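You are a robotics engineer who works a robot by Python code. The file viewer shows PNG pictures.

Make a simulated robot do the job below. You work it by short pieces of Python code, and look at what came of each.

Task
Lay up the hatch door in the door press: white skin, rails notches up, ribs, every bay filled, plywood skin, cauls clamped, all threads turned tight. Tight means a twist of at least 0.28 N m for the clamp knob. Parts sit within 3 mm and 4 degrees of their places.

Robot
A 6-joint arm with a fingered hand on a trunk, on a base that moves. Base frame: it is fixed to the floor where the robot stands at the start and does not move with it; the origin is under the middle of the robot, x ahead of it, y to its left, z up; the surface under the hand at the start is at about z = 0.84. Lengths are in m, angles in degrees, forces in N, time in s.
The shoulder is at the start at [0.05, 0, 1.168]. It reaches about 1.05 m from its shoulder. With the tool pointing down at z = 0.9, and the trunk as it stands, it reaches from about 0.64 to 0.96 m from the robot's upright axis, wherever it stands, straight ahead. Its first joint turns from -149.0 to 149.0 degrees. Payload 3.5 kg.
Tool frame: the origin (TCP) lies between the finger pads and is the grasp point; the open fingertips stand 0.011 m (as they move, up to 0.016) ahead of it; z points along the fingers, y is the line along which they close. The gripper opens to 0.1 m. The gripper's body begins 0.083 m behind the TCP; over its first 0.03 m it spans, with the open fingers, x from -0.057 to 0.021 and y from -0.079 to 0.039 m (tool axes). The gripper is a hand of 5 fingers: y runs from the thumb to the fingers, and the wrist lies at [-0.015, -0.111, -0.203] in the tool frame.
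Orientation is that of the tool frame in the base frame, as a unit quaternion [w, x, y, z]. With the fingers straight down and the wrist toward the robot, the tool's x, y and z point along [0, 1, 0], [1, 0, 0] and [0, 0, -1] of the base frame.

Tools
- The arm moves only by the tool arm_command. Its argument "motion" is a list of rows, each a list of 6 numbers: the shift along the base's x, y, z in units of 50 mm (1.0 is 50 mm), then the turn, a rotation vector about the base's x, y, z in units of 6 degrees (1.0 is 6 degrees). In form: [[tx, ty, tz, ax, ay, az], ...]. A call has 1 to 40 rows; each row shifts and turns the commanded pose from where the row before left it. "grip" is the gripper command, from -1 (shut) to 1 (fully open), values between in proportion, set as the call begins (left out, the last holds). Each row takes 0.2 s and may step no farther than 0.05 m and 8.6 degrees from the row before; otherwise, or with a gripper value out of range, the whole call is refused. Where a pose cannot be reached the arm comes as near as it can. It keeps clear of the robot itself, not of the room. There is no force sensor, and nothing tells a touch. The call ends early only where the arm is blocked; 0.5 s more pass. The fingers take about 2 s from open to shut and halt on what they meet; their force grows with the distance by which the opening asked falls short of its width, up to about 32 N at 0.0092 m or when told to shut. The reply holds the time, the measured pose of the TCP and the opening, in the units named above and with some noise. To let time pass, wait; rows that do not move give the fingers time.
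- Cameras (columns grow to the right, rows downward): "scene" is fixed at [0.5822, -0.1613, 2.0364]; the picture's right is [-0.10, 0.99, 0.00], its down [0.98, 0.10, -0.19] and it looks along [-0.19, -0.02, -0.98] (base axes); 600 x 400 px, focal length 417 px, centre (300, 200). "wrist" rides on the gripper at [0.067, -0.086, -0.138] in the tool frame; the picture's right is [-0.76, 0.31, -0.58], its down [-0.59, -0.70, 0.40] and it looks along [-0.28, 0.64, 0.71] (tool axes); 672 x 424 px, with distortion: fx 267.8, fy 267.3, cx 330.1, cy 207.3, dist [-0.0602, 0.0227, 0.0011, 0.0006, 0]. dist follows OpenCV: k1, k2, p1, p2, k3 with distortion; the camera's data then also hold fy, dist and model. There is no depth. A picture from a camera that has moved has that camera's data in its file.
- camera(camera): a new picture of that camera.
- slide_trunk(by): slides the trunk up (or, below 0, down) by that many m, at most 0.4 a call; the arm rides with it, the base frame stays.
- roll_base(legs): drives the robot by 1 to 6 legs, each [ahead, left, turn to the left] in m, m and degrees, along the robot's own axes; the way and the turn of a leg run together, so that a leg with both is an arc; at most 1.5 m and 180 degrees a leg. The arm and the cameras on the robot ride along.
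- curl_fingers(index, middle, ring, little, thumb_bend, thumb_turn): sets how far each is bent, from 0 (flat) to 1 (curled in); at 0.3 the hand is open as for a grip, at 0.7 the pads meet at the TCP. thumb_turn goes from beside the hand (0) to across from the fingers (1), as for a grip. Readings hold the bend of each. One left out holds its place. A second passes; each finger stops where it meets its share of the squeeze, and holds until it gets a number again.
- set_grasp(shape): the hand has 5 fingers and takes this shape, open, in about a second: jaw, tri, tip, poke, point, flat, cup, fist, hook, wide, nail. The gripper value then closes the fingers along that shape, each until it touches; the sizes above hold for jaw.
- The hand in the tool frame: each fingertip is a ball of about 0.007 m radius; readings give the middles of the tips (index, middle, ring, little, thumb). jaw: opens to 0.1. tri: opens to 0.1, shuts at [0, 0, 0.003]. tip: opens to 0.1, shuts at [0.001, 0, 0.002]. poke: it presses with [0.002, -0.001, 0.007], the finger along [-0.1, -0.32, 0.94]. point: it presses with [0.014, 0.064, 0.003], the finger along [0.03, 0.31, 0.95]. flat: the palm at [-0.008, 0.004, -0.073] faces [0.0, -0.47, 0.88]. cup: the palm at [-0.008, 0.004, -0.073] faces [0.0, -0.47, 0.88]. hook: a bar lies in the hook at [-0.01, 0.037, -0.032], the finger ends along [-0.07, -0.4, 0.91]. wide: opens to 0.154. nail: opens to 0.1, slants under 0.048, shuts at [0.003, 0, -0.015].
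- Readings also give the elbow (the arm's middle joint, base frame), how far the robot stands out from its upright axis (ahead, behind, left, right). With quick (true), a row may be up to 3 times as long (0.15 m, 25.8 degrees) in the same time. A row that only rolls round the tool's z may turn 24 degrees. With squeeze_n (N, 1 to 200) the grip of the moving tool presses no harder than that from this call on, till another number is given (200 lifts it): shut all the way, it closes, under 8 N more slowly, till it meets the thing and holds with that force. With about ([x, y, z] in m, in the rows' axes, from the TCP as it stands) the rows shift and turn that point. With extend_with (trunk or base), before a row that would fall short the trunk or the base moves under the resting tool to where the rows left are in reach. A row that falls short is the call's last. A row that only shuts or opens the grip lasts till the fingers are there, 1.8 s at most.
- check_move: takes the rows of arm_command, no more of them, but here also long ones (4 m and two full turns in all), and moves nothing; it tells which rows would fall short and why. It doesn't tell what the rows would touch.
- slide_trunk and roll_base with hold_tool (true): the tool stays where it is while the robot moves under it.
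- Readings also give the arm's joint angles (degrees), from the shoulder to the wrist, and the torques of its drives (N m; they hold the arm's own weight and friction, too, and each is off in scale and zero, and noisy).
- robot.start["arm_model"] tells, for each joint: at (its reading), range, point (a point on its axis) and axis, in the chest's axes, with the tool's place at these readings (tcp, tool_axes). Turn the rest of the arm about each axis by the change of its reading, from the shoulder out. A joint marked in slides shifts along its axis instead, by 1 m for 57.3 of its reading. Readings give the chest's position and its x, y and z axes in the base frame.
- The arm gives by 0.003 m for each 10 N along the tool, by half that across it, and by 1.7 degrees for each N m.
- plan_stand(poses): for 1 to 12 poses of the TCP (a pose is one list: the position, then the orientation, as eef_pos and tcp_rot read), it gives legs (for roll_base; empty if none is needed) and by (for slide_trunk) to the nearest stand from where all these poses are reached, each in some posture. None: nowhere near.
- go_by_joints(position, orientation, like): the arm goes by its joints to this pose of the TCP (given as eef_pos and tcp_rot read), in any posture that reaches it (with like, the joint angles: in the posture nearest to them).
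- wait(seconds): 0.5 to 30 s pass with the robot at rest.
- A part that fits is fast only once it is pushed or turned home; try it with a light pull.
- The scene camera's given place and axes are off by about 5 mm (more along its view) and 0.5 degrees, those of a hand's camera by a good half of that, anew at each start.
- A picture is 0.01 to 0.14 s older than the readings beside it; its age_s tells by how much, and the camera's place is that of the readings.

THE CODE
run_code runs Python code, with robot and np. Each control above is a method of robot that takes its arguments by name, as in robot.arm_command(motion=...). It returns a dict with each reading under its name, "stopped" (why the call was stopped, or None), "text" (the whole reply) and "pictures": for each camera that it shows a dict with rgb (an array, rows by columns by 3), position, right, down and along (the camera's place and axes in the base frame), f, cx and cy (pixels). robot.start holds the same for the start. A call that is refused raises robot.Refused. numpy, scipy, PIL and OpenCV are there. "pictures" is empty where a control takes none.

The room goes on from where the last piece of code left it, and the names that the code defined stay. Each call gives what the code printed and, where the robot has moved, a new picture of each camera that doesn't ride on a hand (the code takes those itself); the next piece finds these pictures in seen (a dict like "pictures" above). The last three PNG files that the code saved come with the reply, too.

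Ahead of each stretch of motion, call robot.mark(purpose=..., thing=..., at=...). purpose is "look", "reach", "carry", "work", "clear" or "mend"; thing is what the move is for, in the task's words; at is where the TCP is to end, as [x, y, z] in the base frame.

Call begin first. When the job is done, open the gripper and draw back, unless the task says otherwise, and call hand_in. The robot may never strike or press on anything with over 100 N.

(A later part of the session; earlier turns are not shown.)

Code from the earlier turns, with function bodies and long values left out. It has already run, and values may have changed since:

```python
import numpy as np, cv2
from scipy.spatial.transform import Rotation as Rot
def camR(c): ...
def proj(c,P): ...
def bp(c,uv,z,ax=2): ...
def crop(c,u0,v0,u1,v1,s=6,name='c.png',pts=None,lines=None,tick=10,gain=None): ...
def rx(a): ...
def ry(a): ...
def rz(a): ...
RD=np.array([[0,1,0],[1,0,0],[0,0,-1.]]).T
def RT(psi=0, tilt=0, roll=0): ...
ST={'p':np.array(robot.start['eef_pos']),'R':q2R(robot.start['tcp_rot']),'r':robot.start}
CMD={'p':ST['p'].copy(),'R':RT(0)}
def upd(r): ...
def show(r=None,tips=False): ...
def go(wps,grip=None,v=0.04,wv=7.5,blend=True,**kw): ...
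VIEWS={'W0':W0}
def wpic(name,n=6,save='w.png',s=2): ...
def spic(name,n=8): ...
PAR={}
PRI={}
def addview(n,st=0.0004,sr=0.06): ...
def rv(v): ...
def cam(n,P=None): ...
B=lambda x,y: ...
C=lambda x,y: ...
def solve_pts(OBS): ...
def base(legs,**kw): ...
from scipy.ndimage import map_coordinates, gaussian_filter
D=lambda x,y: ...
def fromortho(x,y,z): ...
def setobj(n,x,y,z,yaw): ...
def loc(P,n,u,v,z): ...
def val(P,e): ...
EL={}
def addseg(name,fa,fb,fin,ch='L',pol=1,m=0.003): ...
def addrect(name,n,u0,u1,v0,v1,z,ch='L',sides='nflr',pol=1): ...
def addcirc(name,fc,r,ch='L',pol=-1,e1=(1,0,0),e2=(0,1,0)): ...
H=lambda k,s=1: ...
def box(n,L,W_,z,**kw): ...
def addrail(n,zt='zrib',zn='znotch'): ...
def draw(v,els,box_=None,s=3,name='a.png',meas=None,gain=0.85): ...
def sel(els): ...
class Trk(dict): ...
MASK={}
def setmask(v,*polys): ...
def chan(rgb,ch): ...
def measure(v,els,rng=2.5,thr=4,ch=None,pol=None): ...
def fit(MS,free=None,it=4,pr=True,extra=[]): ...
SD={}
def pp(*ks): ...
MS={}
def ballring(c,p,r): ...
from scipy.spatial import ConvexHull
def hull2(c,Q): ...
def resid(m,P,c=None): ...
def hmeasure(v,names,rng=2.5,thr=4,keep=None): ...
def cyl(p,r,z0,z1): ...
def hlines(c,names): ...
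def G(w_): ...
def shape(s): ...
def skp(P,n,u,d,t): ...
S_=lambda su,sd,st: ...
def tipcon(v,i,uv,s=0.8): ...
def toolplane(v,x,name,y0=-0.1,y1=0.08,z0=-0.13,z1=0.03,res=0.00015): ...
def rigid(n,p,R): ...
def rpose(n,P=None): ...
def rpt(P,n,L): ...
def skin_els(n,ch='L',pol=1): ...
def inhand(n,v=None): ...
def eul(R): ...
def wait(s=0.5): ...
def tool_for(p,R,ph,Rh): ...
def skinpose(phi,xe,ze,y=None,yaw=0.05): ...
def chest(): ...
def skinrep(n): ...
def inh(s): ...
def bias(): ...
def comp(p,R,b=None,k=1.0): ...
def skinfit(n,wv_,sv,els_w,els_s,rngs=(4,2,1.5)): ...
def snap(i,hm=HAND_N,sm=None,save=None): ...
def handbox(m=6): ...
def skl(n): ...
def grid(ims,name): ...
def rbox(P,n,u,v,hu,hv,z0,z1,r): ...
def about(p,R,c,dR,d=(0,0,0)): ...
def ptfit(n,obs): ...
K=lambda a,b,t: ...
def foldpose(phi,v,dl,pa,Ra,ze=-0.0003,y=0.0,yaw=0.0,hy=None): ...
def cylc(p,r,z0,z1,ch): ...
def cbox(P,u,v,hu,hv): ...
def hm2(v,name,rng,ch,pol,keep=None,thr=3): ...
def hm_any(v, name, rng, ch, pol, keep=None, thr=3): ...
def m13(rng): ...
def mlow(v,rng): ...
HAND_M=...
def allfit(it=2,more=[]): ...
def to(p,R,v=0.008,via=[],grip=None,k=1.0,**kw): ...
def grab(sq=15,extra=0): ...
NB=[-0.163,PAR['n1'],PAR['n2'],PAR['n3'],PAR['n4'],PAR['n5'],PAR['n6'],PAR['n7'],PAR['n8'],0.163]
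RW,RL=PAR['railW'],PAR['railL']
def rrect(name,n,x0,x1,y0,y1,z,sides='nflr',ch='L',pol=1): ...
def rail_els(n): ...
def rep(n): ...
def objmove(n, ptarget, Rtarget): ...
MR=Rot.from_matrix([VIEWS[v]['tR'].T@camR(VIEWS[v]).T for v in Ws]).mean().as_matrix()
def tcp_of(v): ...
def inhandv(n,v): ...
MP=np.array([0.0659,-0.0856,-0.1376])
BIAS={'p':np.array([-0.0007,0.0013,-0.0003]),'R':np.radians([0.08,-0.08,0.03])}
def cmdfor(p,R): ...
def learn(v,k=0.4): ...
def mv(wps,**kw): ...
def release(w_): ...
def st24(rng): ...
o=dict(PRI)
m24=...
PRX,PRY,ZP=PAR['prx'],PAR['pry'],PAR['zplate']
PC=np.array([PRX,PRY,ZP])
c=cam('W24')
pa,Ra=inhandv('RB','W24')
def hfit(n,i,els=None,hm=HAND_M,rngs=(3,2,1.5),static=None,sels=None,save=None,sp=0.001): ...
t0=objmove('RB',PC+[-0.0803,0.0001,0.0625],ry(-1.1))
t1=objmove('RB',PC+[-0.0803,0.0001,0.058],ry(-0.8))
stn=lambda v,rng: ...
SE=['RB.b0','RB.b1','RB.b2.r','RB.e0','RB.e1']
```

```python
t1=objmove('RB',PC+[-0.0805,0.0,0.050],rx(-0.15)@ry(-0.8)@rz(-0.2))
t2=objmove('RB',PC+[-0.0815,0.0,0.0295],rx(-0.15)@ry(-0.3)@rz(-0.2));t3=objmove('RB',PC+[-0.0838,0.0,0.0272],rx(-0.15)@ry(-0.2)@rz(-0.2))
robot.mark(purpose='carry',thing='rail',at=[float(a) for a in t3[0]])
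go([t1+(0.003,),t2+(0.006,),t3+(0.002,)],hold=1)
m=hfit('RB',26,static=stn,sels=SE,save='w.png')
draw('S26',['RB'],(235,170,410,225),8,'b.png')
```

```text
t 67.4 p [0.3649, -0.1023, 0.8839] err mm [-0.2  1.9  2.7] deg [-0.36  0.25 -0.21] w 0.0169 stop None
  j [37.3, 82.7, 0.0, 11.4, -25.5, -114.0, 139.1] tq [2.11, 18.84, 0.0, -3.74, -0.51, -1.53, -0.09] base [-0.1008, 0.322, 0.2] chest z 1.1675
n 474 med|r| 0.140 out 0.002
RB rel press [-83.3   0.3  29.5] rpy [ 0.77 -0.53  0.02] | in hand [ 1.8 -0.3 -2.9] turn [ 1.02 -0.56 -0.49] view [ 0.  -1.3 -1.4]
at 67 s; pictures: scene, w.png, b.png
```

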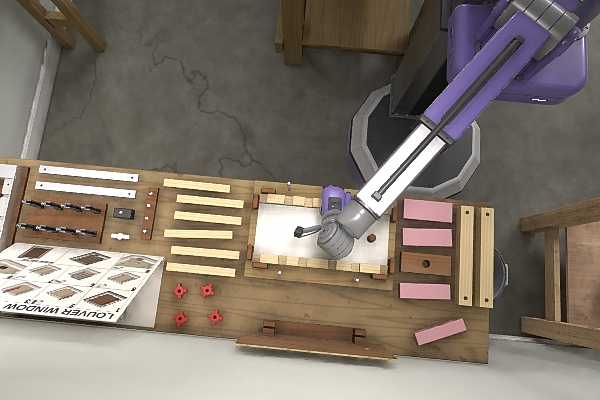

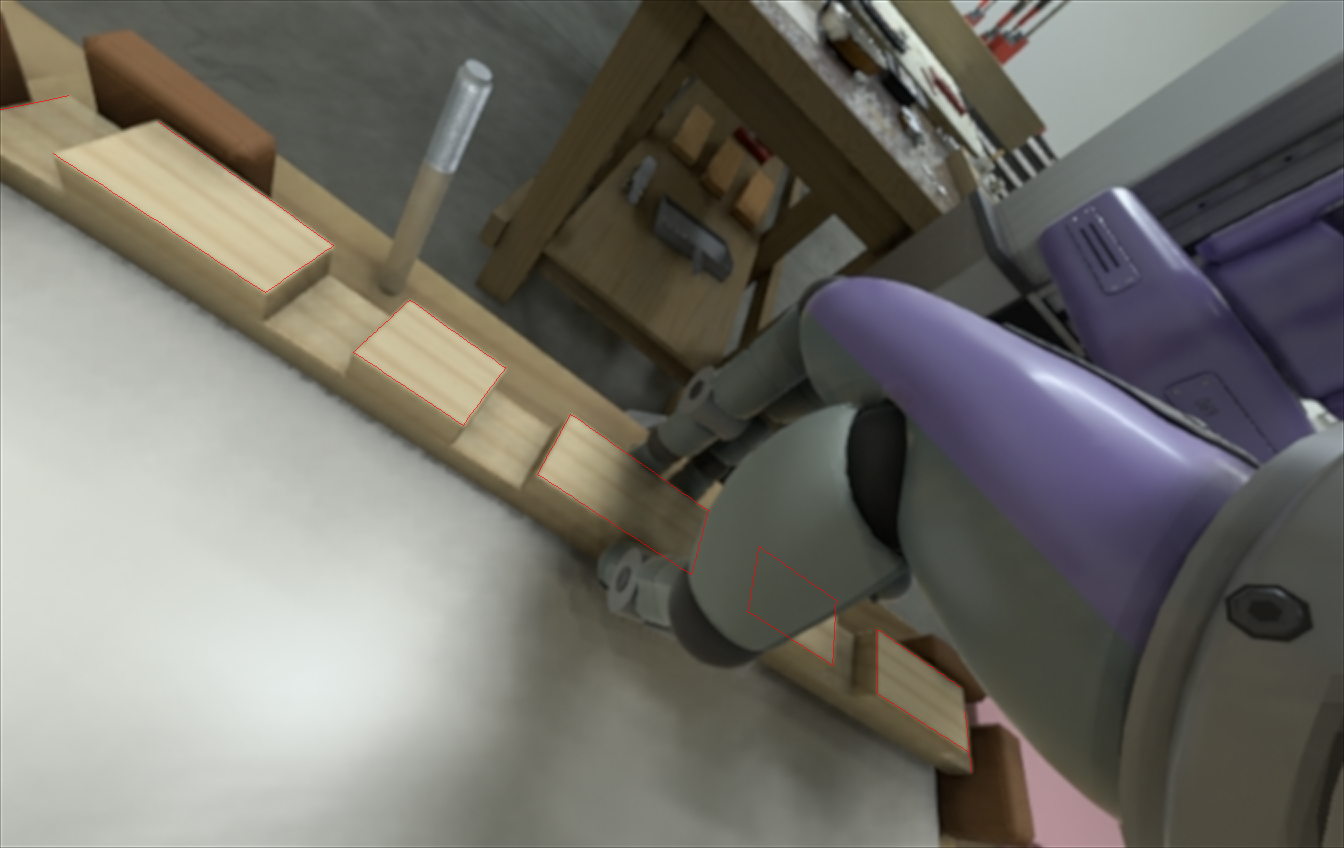

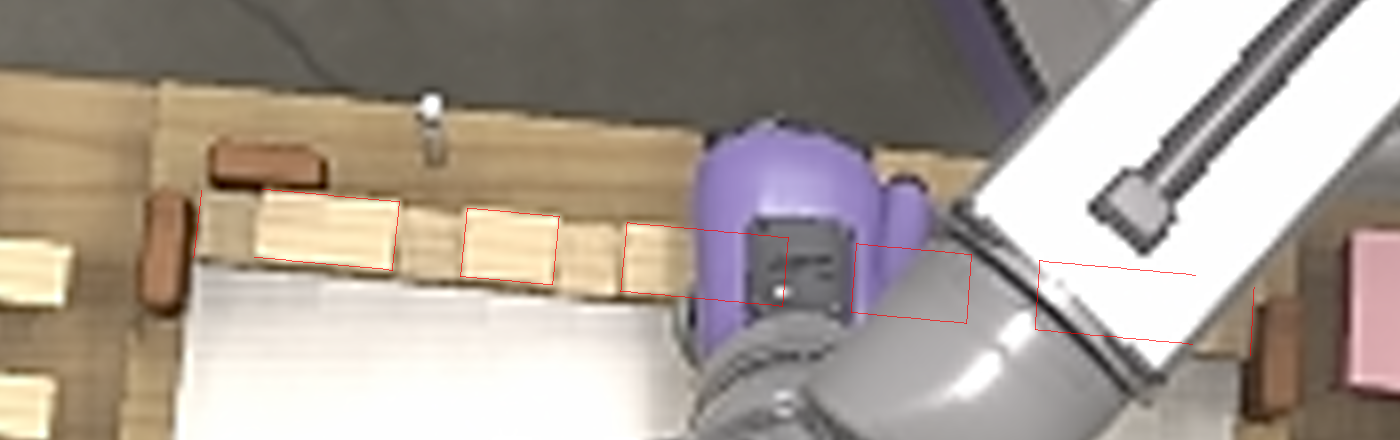

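```python
c=cam('W26')
for xx in(-0.53,-0.48): print('bench behind',np.round(bp(c,[(372,2),(420,55),(468,108),(248,150)],xx,0),3).tolist())
robot.mark(purpose='clear',thing='rail',at=[0.47,-0.13,0.98])
release(0.036)
p=CMD['p']
go([(p+[0.002,0,0.025],None,0.015),((0.41,-0.11,0.94),RT(-160),0.03),((0.46,-0.12,0.98),RT(-90)),((0.50,-0.16,0.985),RT(0))],wv=8.3)
snap(27,hm=HAND_M,sm=handbox(),save='w.png')
crop(cam('S27'),235,170,420,290,s=8,name='b.png',tick=0)
```

```text
bench behind [[-0.53, -0.211, 0.826], [-0.53, 0.006, 0.824], [-0.53, 0.256, 0.824], [-0.53, -0.274, -0.013]]
bench behind [[-0.48, -0.209, 0.836], [-0.48, -0.003, 0.834], [-0.48, 0.235, 0.834], [-0.48, -0.268, 0.038]]
t 69.7 w 0.0353
t 74.9 p [0.5004, -0.1596, 0.9849] err mm [ 0.4  0.4 -0.1] deg [-0.24 -0.08  0.24] w 0.0353 stop None
  j [48.5, 91.9, 0.0, 10.4, 29.2, -68.0, -54.2] tq [2.59, 21.32, -0.01, 0.43, 1.11, 0.4, -0.02] base [-0.1008, 0.322, 0.2] chest z 1.1675
at 75 s; pictures: scene, w.png, b.png
```

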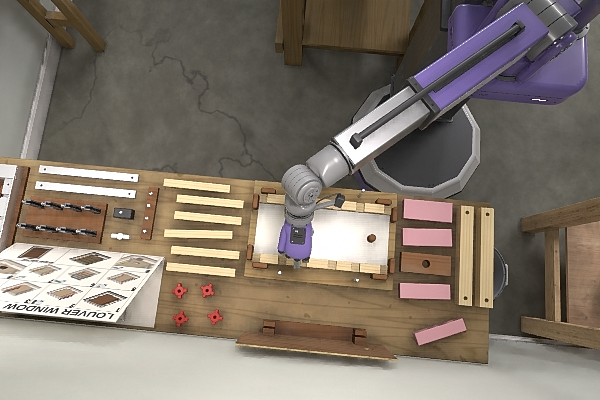

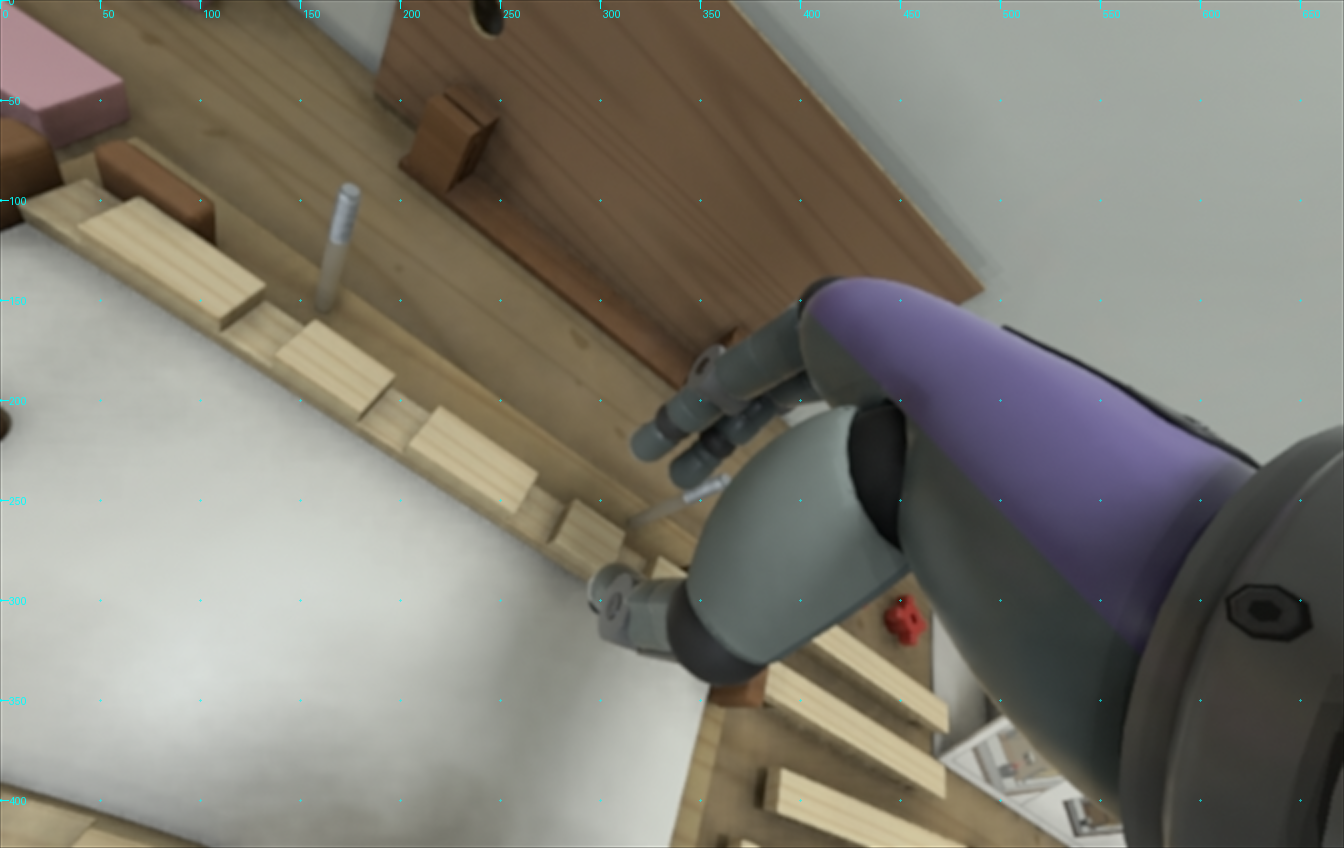

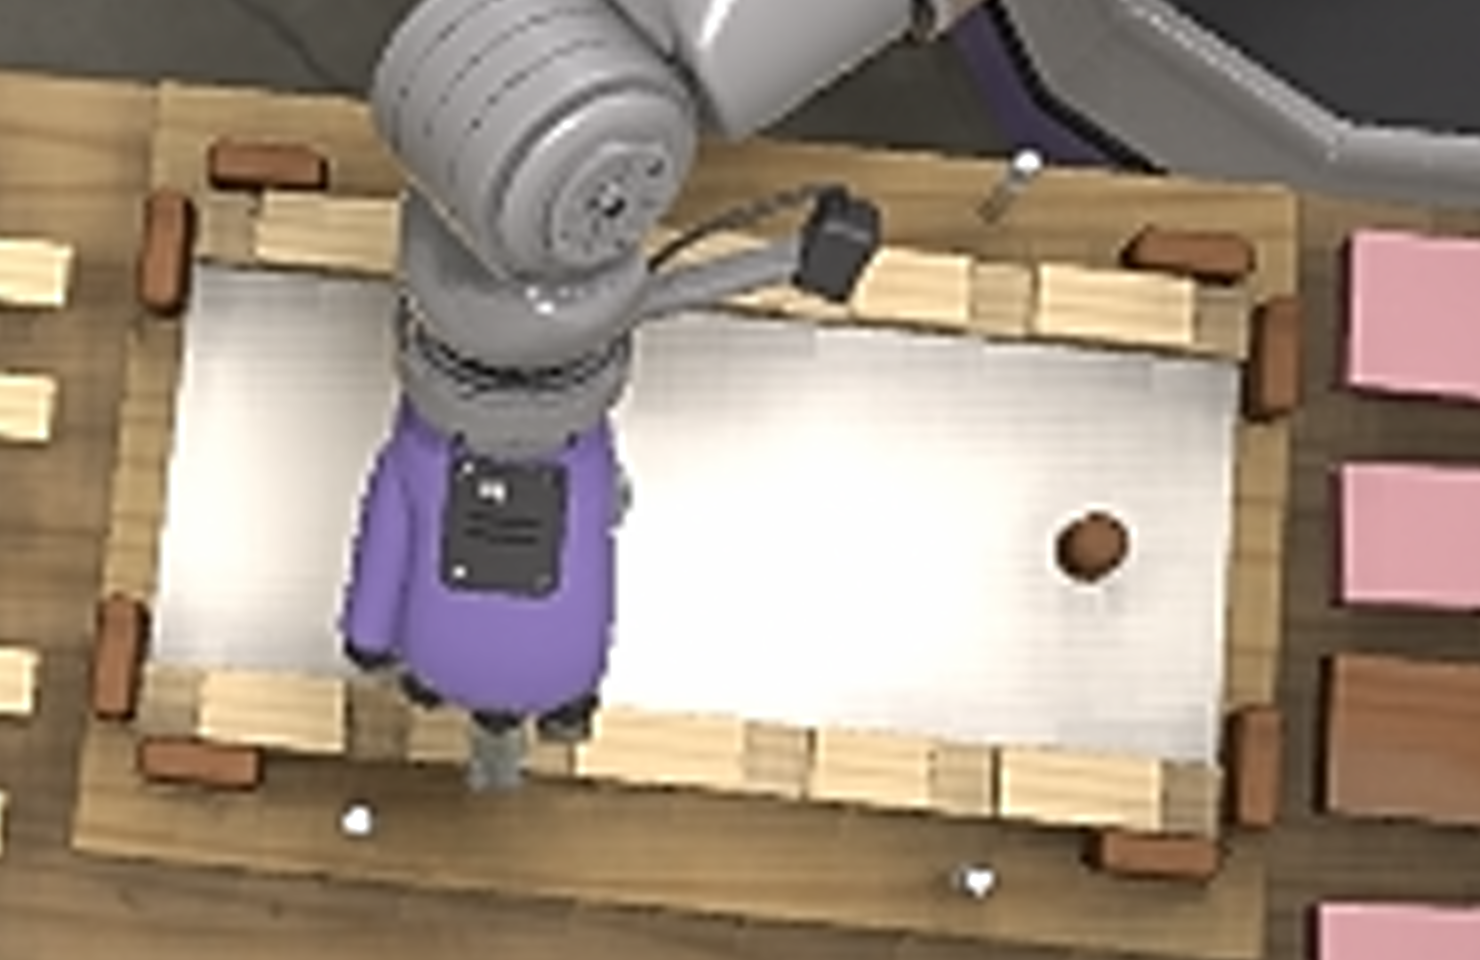

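```python
def base(legs,**kw):
    b0=np.array(ST['r']['chest position']);A0=np.array(ST['r']['chest axes']);h0=np.degrees(np.arctan2(A0[0][1],A0[0][0]))
    r=robot.roll_base(legs=legs,**kw);upd(r)
    if not kw.get('hold_tool'):
        CMD['p'],CMD['R']=ST['p']-BIAS['p'],rv(-BIAS['R'])@ST['R']
    show();print(r['chest position'],r['chest axes'][0]);return r
robot.mark(purpose='reach',thing='ribs',at=[0.50,-0.43,0.985])
base([[0.0,-0.27,0]])
snap(28,hm=HAND_M,sm=handbox(),save='w.png')
setmask('S28',[(150,150),(245,140),(275,170),(245,290),(150,290)])
addview('W27',0.001,0.1);addview('W28',0.001,0.1)
rigid('RA',PC+[0.0833,0,0.028],np.eye(3));rigid('RB',PC+[-0.0833,0,0.028],np.eye(3))
for rng in(3,1.5):
    m=measure('W27',['RA','rib4','rib5','rib6','f3'],rng)+hm2('W27','studfl',rng,'Y',-1)+hm2('W27','studfr',rng,'Y',-1)+measure('S28',['RA','RB'],min(rng,2))
    fit(m,['RA_*','RB_p0','RB_p1','RB_q2','W27*'])
rep('RA');rep('RB');pp('W27*')
for rng in(4,2): fit(measure('W28',['rib3','rib4','rib5','rib6','k_*'],rng),['W28*'])
pp('W28*');learn('W28',0.8)
draw('S28',['RA','RB'],(235,170,420,290),8,'b.png');draw('W28',['rib*','RA','RB'],None,2,'w.png')
```

```text
t 77.1 p [0.5002, -0.4309, 0.9854] err mm [-0.9  1.  -0.3] deg [ 0.19 -0.01  0.03] w 0.0353 stop None
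  j [48.6, 91.9, 0.0, 10.5, 29.2, -68.2, -53.9] tq [2.4, 20.77, -0.06, 0.76, 1.05, 0.47, -0.05] base [-0.0985, 0.0514, -0.0] chest z 1.167
[-0.0987, 0.0513, 1.167] [1.0, -0.0019, -0.0005]
n 880 med|r| 0.102 out 0.01
n 909 med|r| 0.089 out 0.01
RA rel press [83.4 -0.8 26.5] rpy [ 0.2  -0.16  0.08] | in hand [322.5  33.1 102.6] [0.04 0.17 0.08]
RB rel press [-83.    0.5  28. ] rpy [0.   0.   0.02] | in hand [ 323.9 -133.4  100.2] [-0.16  0.32  0.02]
W27_t0 0.3±0.3; W27_r0 0.06°±0.02; W27_t1 0.6±0.1; W27_r1 -0.08°±0.06; W27_t2 -0.0±0.2; W27_r2 -0.02°±0.01
n 380 med|r| 0.070 out 0.0
n 379 med|r| 0.064 out 0.0
W28_t0 1.2±0.2; W28_r0 -0.04°±0.06; W28_t1 0.9±0.3; W28_r1 0.05°±0.04; W28_t2 0.9±0.2; W28_r2 0.14°±0.02
err [-1.4  0.9  0.1] bias [-1.3  0.9 -0. ] [0.15 0.18 0.01]
at 77 s; pictures: scene, b.png, w.png
```

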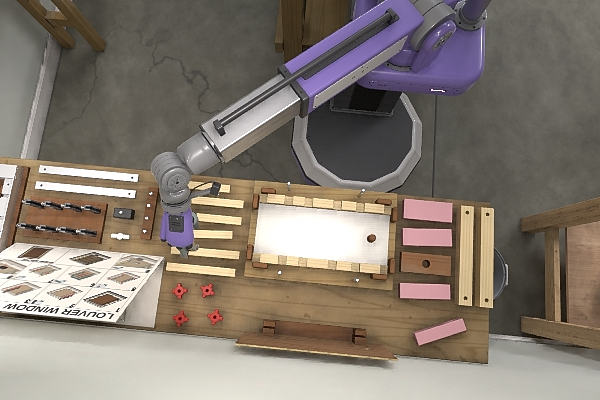

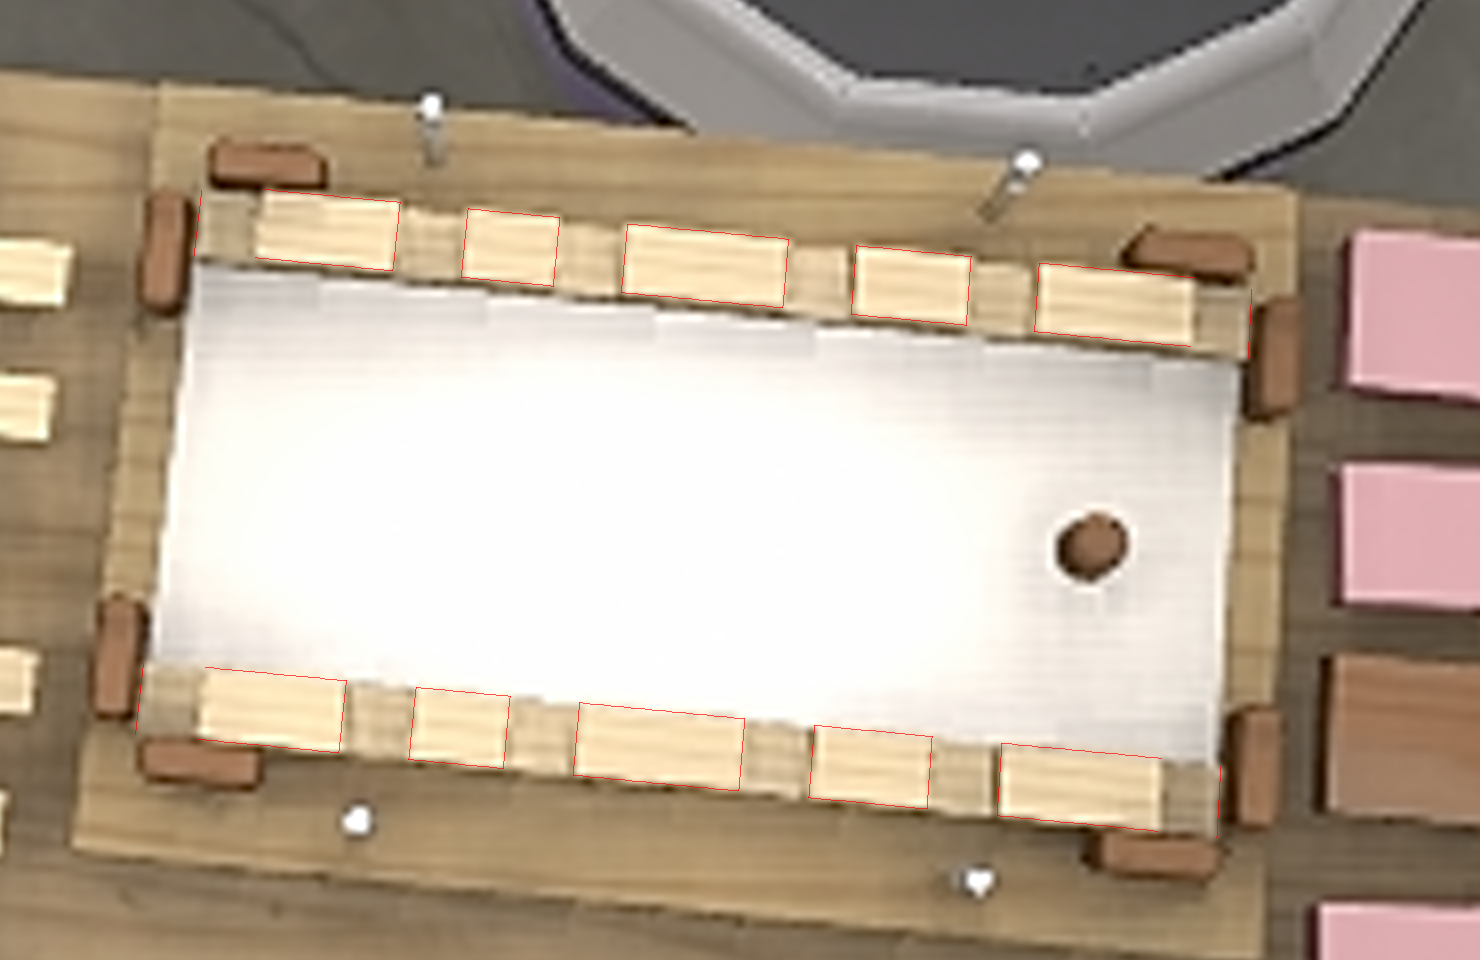

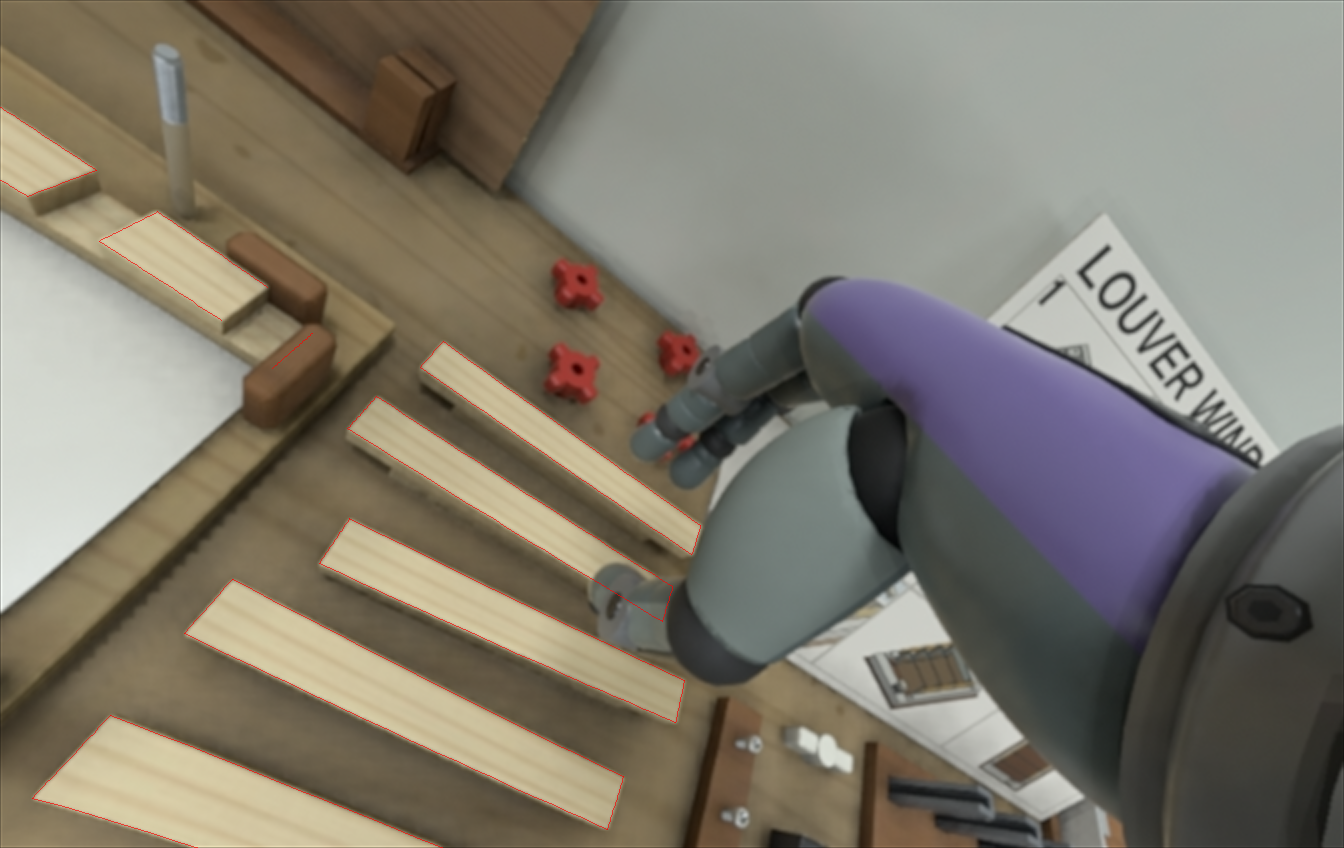

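```python
def meas(v,els,rng=2.0,thr=4,occ=None):
    # colour-gradient edges without a fixed polarity; occ: polygons that hide
    c=cam(v);h,w_=c['rgb'].shape[:2];out=[]
    V=VIEWS[v]
    if 'sm' not in V: V['sm']=[gaussian_filter(np.asarray(V['rgb'],float)[...,k],0.5) for k in range(3)]
    mk=MASK[v].copy() if v in MASK else np.zeros((h,w_),np.uint8)
    for pg in (occ or []):
        o=np.zeros_like(mk);cv2.fillPoly(o,[np.clip(np.round(pg),-5000,5000).astype(np.int32)],1);mk|=cv2.dilate(o,np.ones((7,7) if 'dist' in c else (3,3),np.uint8))
    for e in sel(els):
        E=EL[e];t=np.linspace(0,1,200);Q=E['f'](PAR,t)
        cs=((Q-c['position'])@c['along'])/np.linalg.norm(Q-c['position'],axis=1)
        uv=proj(c,Q);ok=(cs>0.5)&(uv[:,0]>4)&(uv[:,0]<w_-5)&(uv[:,1]>4)&(uv[:,1]<h-5)
        if ok.sum()<3: continue
        s=np.r_[0,np.cumsum(np.linalg.norm(np.diff(uv,axis=0),axis=1)*ok[1:])];mg=(2.5 if 'dist' in c else 1.5) if E['m'] else 0
        if s[-1]<2*mg+1: continue
        n=int(np.clip((s[-1]-2*mg)/1.5,3 if E['m'] else 10,60))
        tt=np.interp(np.linspace(mg,s[-1]-mg,n,endpoint=bool(E['m'])),s[ok],t[ok])
        Qs=E['f'](PAR,tt);a=proj(c,Qs);tg=proj(c,E['f'](PAR,tt+1e-3))-a;tg/=np.linalg.norm(tg,axis=1)[:,None];nr=np.c_[tg[:,1],-tg[:,0]]
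        d=np.arange(-rng-0.5,rng+0.51,0.1);Gd=a[:,None]+d[None,:,None]*nr[:,None]
        pr=np.stack([map_coordinates(im,[Gd[...,1],Gd[...,0]],order=3,mode='nearest') for im in V['sm']],-1)
        g3=pr[:,:-10]-pr[:,10:];g=np.sqrt((g3**2).mean(-1));dd=d[5:-5]
        pk=np.zeros_like(g);pk[:,1:-1]=g[:,1:-1]*((g[:,1:-1]>=g[:,2:])&(g[:,1:-1]>=g[:,:-2]))
        i=(pk*np.exp(-0.5*(dd/(0.9*rng))**2)).argmax(1);gm=pk[np.arange(len(i)),i]
        good=(gm>thr)&(a[:,0]>3)&(a[:,0]<w_-4)&(a[:,1]>3)&(a[:,1]<h-4)
        good&=mk[np.clip(a[:,1].round().astype(int),0,h-1),np.clip(a[:,0].round().astype(int),0,w_-1)]==0
        if good.sum()<2: continue
        pol=np.sign(g3[np.arange(len(i)),i].sum(1))
        out.append(dict(v=v,e=e,t=tt[good],uv=(a+dd[i][:,None]*nr)[good],n=nr[good],pol=pol[good],f=E['f'],s=0.2*np.sqrt(max(1,good.sum()/4))))
    return out
BOX={}
def box_els(n,W_,L,Hh,lap=None):
    BOX[n]=(W_,L,Hh);rrect(n+'.t',n,-W_/2,W_/2,-L/2,L/2,0)
    Lb=L/2-(lap or 0);rrect(n+'.u',n,-W_/2,W_/2,-Lb,Lb,-Hh,sides='nf' if lap else 'nflr')
def vis(n,v,bottom=True):
    # edges of box n that camera v can see
    W_,L,Hh=BOX[n];p,R=rpose(n);q=R.T@(cam(v)['position']-p);o=[n+'.t']
    if bottom:
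        mg=0.03 if v[0]=='W' else 0.25
        for s,ok in(('n',q[0]<-W_/2-mg),('f',q[0]>W_/2+mg),('r',q[1]<-L/2-mg),('l',q[1]>L/2+mg)):
            if ok and n+'.u.'+s in EL: o.append(n+'.u.'+s)
    return o
def boxhull(n,v):
    W_,L,Hh=BOX[n];c=cam(v);Q=rpt(PAR,n,[(a*W_/2,b*L/2,z) for a in(-1,1) for b in np.linspace(-1,1,5) for z in(0,-Hh)])
    Q=Q[((Q-c['position'])@c['along'])/np.linalg.norm(Q-c['position'],axis=1)>0.35];uv=proj(c,Q);return uv[ConvexHull(uv).vertices]
def armmask():
    c=cam('S0');ch_=chest();sh=ch_+[0.05,0,0];wr=ST['p']+ST['R']@np.array([-0.015,-0.111,-0.203])
    ball=np.array([(a,b,z) for a in(-1,1) for b in(-1,1) for z in(-1,1)])
    o=[]
    for Q in (np.r_[sh+ball*0.06,wr+ball*0.052],np.r_[wr+ball*0.05,ST['p']+(np.array([-0.015,-0.05,-0.13])+ball*0.035)@ST['R'].T],ST['p']+np.r_[MP+ball*0.02,np.array([0,-0.09,-0.17])+ball*0.015]@ST['R'].T):
        uv=proj(c,Q);o.append(uv[ConvexHull(uv).vertices])
    return o+handbox()
for n in('RA','RB'):
    rrect(n+'.b0',n,-RW/2,RW/2,NB[0],NB[1],0,sides='r');rrect(n+'.b4',n,-RW/2,RW/2,NB[8],NB[9],0,sides='l')
m=meas('W28',['RA.b0'],3)+meas('S28',['RA.b0.r','RB.b0.r','RA.b4.l','RB.b4.l'],1.5);print([(x['v'],x['e'],np.round(np.median(resid(x,PAR)),2)) for x in m])
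RBW,RBL=PAR['ribW'],PAR['ribL'];pp('rib*','zrib')
crop(cam('W28'),160,160,360,300,s=7,name='a.png',gain=0.6,lines=[loc(PAR,'rib6',[0.069,0.069,-0.069,-0.069],-RBW/2,PAR['zrib']-np.array([0.012,0.024,0.024,0.012]))],tick=0)
```

```text
[('W28', 'RA.b0.n', np.float64(0.17)), ('W28', 'RA.b0.f', np.float64(0.23)), ('W28', 'RA.b0.l', np.float64(-0.88)), ('W28', 'RA.b0.r', np.float64(-0.27)), ('S28', 'RA.b0.r', np.float64(-0.01)), ('S28', 'RA.b4.l', np.float64(0.01)), ('S28', 'RB.b4.l', np.float64(0.16))]
rib1x 346.7±0.3; rib1y -476.8±0.3; rib1a -0.41°±0.09; rib2x 388.3±0.3; rib2y -432.8±0.3; rib2a 0.05°±0.07; rib3x 436.3±0.3; rib3y -432.7±0.3; rib3a 0.07°±0.07; rib4x 483.7±0.3; rib4y -452.7±0.3; rib4a 4.18°±0.07; rib5x 532.9±0.3; rib5y -426.7±0.3; rib5a 0.70°±0.09; rib6x 580.4±0.3; rib6y -432.4±0.3; rib6a -0.01°±0.09; ribL 189.6±0.1; ribW 21.4±0.1
zrib 862.6±0.3
at 77 s; pictures: a.png
```

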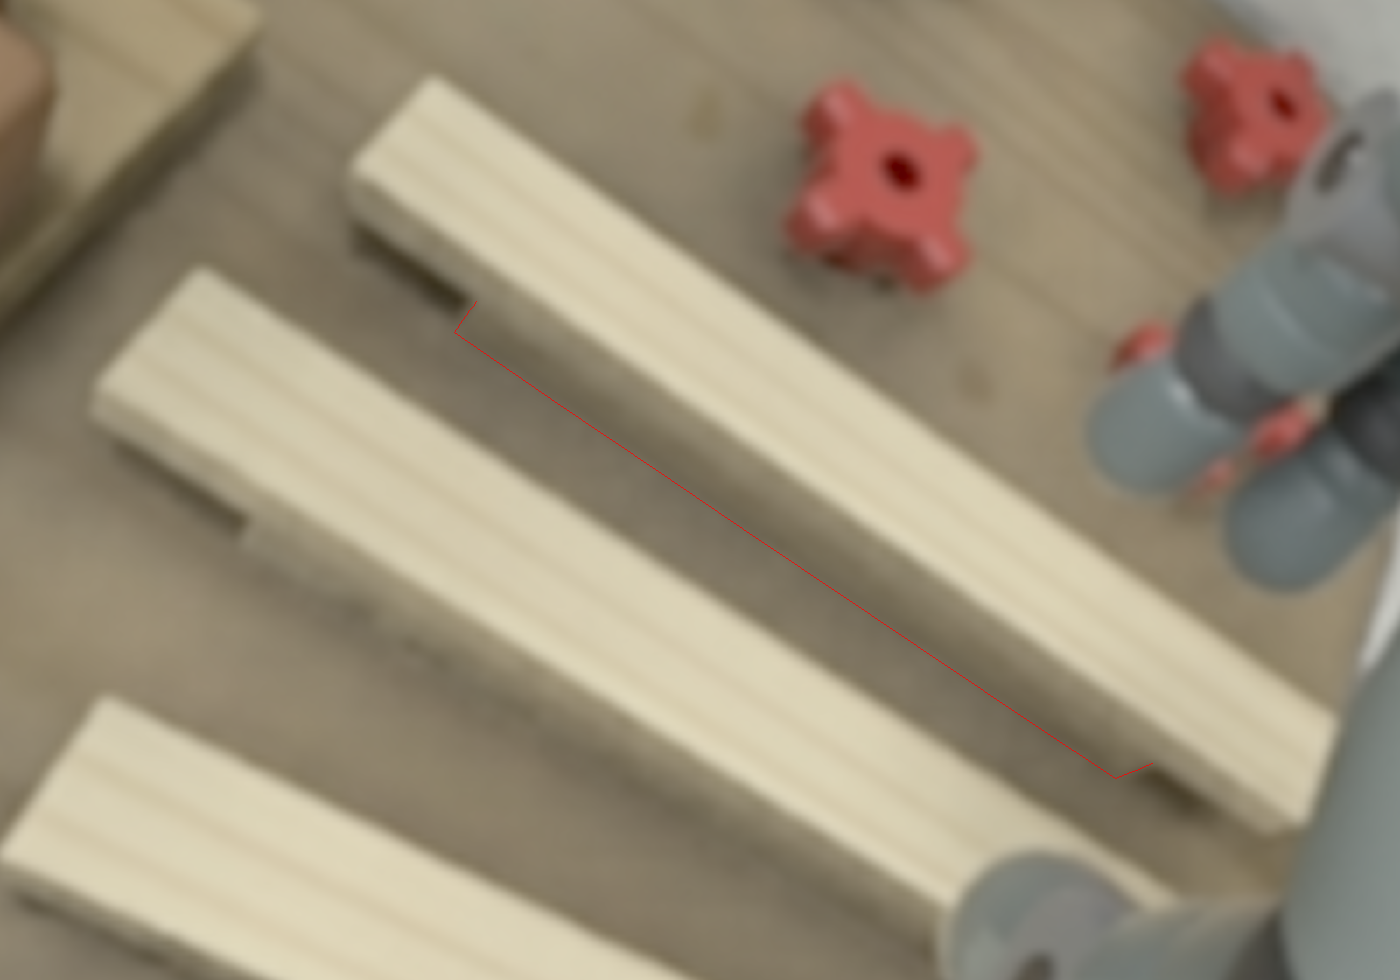

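```python
ZT=PAR['RA_p2']   # top of the frame
def notch(k):
    if k in(0,5):
        s=1 if k else -1;f_=NB[9] if k else NB[0]
        A_=rpt(PAR,'RA',(0,f_,0));B_=rpt(PAR,'RB',(0,f_,0));g=PRY+s*PAR['gSu'];A_[1]=(A_[1]+g)/2;B_[1]=(B_[1]+g)/2
    else:
        u=(NB[2*k-1]+NB[2*k])/2;A_=rpt(PAR,'RA',(0,u,0));B_=rpt(PAR,'RB',(0,u,0))
    c_=(A_+B_)/2;c_[2]=ZT;d=A_-B_
    return c_,rz(np.degrees(np.arctan2(d[1],d[0]))-90)
PLACED=[]
def bodyfit(n,i,hm=HAND_M,rngs=(3,2,1.5),stat=['RA','RB'],sp=0.001,pri=(0.0015,2.0),scene=True,rails=False):
    v='W%s'%i;sv='S%s'%i;wpic(v,save=None);addview(v,sp,0.1);setmask(v,hm,[(420,270),(470,270),(470,310),(420,310)])
    spic(sv);setmask(sv,*armmask())
    tp,tR=tcp_of(v);tp=0.4*tp+0.6*(CMD['p']+BIAS['p']);rigid(n,tp+tR@pa,tR@Ra)
    for k in range(3): PAR[v+'_t%d'%k]=(tp-tcp_of(v)[0])[k]
    def inh_prior(P):
        c=VIEWS[v];g=lambda k:np.array([P[v+k+str(j)] for j in range(3)])
        R=rv(g('_r'))@camR(c).T@MR.T;t=c['position']+g('_t')-R@MP;p,Rn=rpose(n,P)
        return np.r_[(R.T@(p-t)-pa)/pri[0],Rot.from_matrix(R.T@Rn@Ra.T).as_rotvec()/np.radians(pri[1])]
    for rng in rngs:
        oc=[boxhull(q,v) for q in [n]+PLACED]
        m=meas(v,vis(n,v),rng)+meas(v,stat,rng+0.5,occ=oc)
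        for q in PLACED: m+=meas(v,[q+'.t'],rng,occ=oc[:1])
        if scene: m+=meas(sv,[n+'.t'],1.2)
        fit(m,[n+'_*',v+'_*'],pr=rng==rngs[-1],extra=[inh_prior])
    p,R=rpose(n);a,b=inhandv(n,v)
    print(n,'rel press',np.round((p-PC)*1000,1),'rpy',eul(R),'| in hand',np.round(a*1000,1),'moved',np.round((a-pa)*1e3,1),np.round(np.degrees(Rot.from_matrix(b@Ra.T).as_rotvec()),2),'view',np.round([PAR[v+'_t%d'%k]*1e3 for k in range(3)],1),'sd',np.round([SD[n+'_p%d'%k]*1e3 for k in range(3)],2))
    return m
def offs(n,tp_,tR_,L):
    p,R=rpose(n);o=[]
    for s in(1,-1): o.append(np.round((p+R@[0,s*L/2,0]-(tp_+tR_@[0,s*L/2,0]))*1e3,1))
    print('  ends off target: +',o[0],' -',o[1]);return o
def fetch_rib(i,k,off=0.0,pre=[],zg=0.8585,dx=0.0,wopen=0.0285):
    global pa,Ra
    n='r%d'%k;s='rib%d'%i;box_els(n,RBW,RBL,0.024,0.026);a=np.degrees(PAR[s+'a'])
    g=loc(PAR,s,off,dx,zg);Rg=RT(a)
    robot.mark(purpose='reach',thing='rib',at=[float(x) for x in g])
    mv(pre+[(g+[0,0,0.035],Rg,0.03),(g+[0,0,0.012],Rg,0.015),(g,Rg,0.008)],grip=G(wopen),wv=8.3,quiet=True);show()
    grab(15)
    v='Wg%d'%k;wpic(v,save=None);addview(v,0.001,0.1);setmask(v,HAND_M)
    tp,tR=CMD['p']+BIAS['p'],rv(BIAS['R'])@CMD['R'];t0=tcp_of(v)[0]
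    for j in range(3): PAR[v+'_t%d'%j]=(tp-t0)[j]
    T=np.array(ST['r']['fingertips']);yc=(T[:2,1].mean()+T[4,1])/2
    p0=loc(PAR,s,0,0,PAR['zrib']);q=tR.T@(p0-tp);q[1]=yc+0.0005;rigid(n,tp+tR@q,rz(a))
    for rng in(4,2.5,1.5): fit(meas(v,[n+'.t'],rng),[n+'_*'],pr=False,extra=[lambda P:(P[n+'_p2']-PAR['zrib']-0.0005)/0.001,lambda P:np.array([P[n+'_q0'],P[n+'_q1']])/np.radians(1.5)])
    pa,Ra=inhandv(n,v);print('in hand',np.round(pa*1e3,1),eul(RD@Ra),'expected',np.round(q*1e3,1))
    c_,Rt=notch(k);h=0.0365 if k in(0,5) else 0.0275
    tp,tR=tool_for(c_+[0,0,h],Rt,pa,Ra)
    robot.mark(purpose='carry',thing='rib',at=[float(x) for x in tp])
    up=np.array([g[0],g[1],0.975]);ov=np.array([tp[0],tp[1],0.975]);d=(ov-up)/np.linalg.norm(ov-up)
    mv([(g+[0,0,0.018],Rg,0.012),(up+d*0.03,rz(-12)@Rg,0.04),(ov-d*0.015,tR,0.045),(tp+[0,0,0.01],tR,0.025),(tp,tR,0.01)],wv=8.3,hold=1)
    m=bodyfit(n,'h%d'%k);offs(n,c_+[0,0,h],Rt,0.166);learn('Wh%d'%k,0.3)
    return n
n=fetch_rib(6,2)
draw('Wh2',[n,'RA','RB'],None,2,'w.png');draw('Sh2',[n+'.t','RA','RB'],(235,170,420,290),6,'b.png')
```

```text
t 79.0 p [0.5812, -0.4319, 0.8581] err mm [-0.6  1.5 -0.4] deg [ 0.31 -0.15  0.02] w 0.0283 stop None
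  j [43.8, 81.7, 0.0, 14.1, 30.0, -56.9, -55.0] tq [2.46, 22.34, -0.08, -3.09, 0.95, 0.54, -0.05] base [-0.0985, 0.0517, -0.0] chest z 1.167
t 80.1 p [0.5809, -0.4319, 0.8584] err mm [-0.9  1.5 -0.1] deg [ 0.31 -0.15  0.02] w 0.0191 stop None
  j [43.9, 81.7, 0.0, 14.1, 30.0, -57.0, -54.9] tq [2.36, 22.54, 0.06, -2.87, 1.02, 0.46, -0.07] base [-0.0985, 0.0517, -0.0] chest z 1.167
  tips [[0.0084, 0.0165, 0.0043], [-0.0093, 0.0159, 0.004], [-0.0235, -0.017, -0.0421], [-0.0334, -0.0166, -0.0504], [-0.0003, -0.0165, 0.0032]] bend [0.63, 0.63, 0.94, 0.96, 0.62, 1.0]
in hand [-1.3 -0.2 -4.3] [0.34 1.8  0.45] expected [-0.   0.3 -4.1]
t 84.5 p [0.4522, -0.1532, 0.9065] err mm [-1.1  2.5 -0.6] deg [-0.    0.06 -0.12] w 0.0182 stop None
  j [10.1, 83.0, 0.0, 1.2, -39.2, -79.0, 87.1] tq [2.47, 14.88, -0.07, -2.56, -0.99, 0.08, -0.08] base [-0.0985, 0.0517, -0.0] chest z 1.169
n 543 med|r| 0.178 out 0.004
r2 rel press [  2.6 -45.4  54.4] rpy [  0.55   5.07 -90.67] | in hand [-1. -1. -5.] moved [ 0.3 -0.8 -0.7] [4.75 0.52 0.13] view [ 1.1 -2.7  0.3] sd [0.25 0.23 0.38]
  ends off target: + [2.4 1.3 1.2]  - [ 2.4  2.1 -0.4]
err [ 0.3  2.  -0.4] bias [-0.8  1.3 -0.1] [ 0.24  0.18 -0.02]
at 85 s; pictures: scene, w.png, b.png
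```

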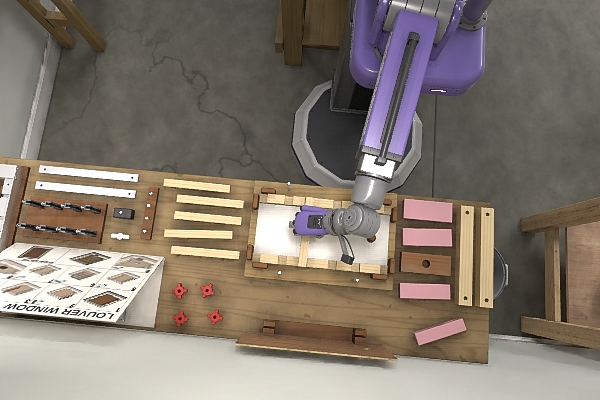

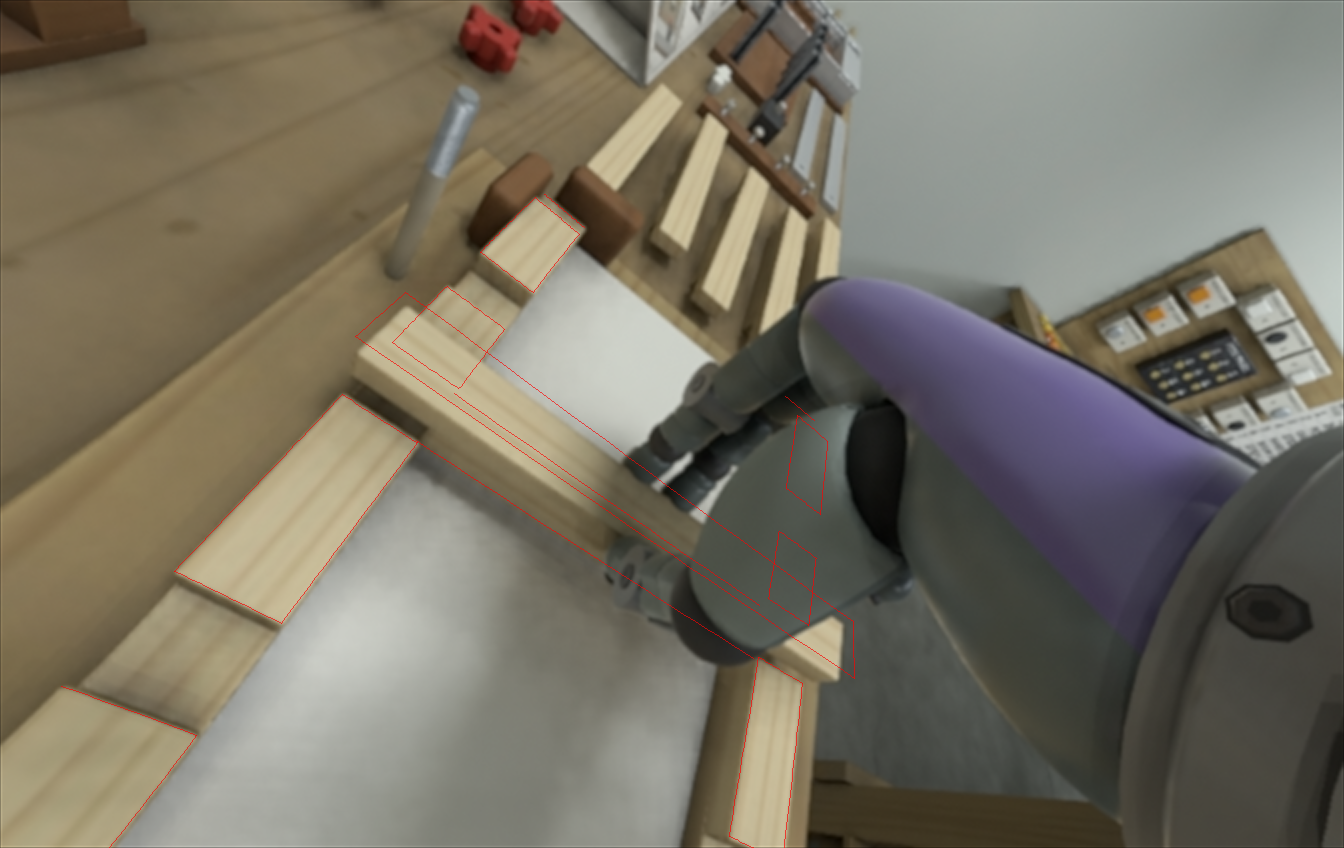

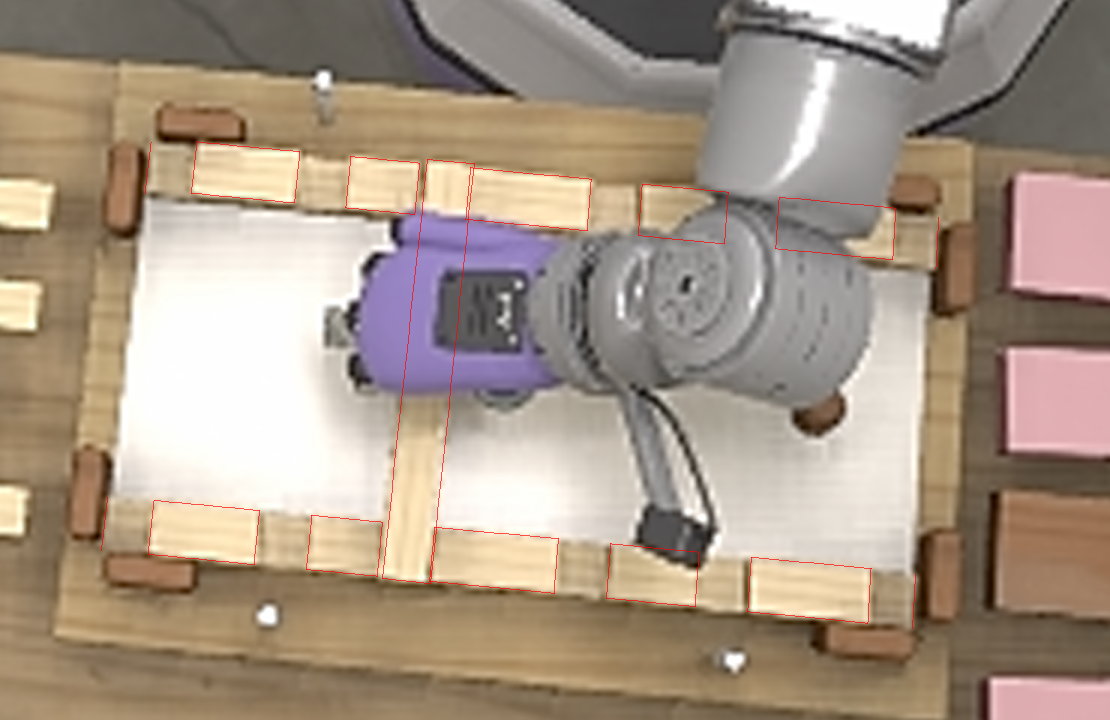

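```python
show(tips=True)
c=cam('Wh2');grid([[crop(c,165,140,245,230,s=9,name=None,gain=0.8),crop(c,360,285,440,375,s=9,name=None,gain=0.8)]],'a.png')
draw('Wg2',[],(100,100,450,380),4,'b.png')
```

```text
t 84.5 p [0.4522, -0.1532, 0.9065] err mm [-1.1  2.5 -0.6] deg [-0.    0.06 -0.12] w 0.0182 stop None
  j [10.1, 83.0, 0.0, 1.2, -39.2, -79.0, 87.1] tq [2.47, 14.88, -0.07, -2.56, -0.99, 0.08, -0.08] base [-0.0985, 0.0517, -0.0] chest z 1.169
  tips [[0.0083, 0.015, 0.0047], [-0.0104, 0.0154, 0.0038], [-0.0227, -0.0197, -0.0552], [-0.032, -0.0177, -0.0638], [-0.0016, -0.0169, 0.0019]] bend [0.64, 0.64, 1.0, 1.0, 0.62, 1.0]
at 85 s; pictures: a.png, b.png
```

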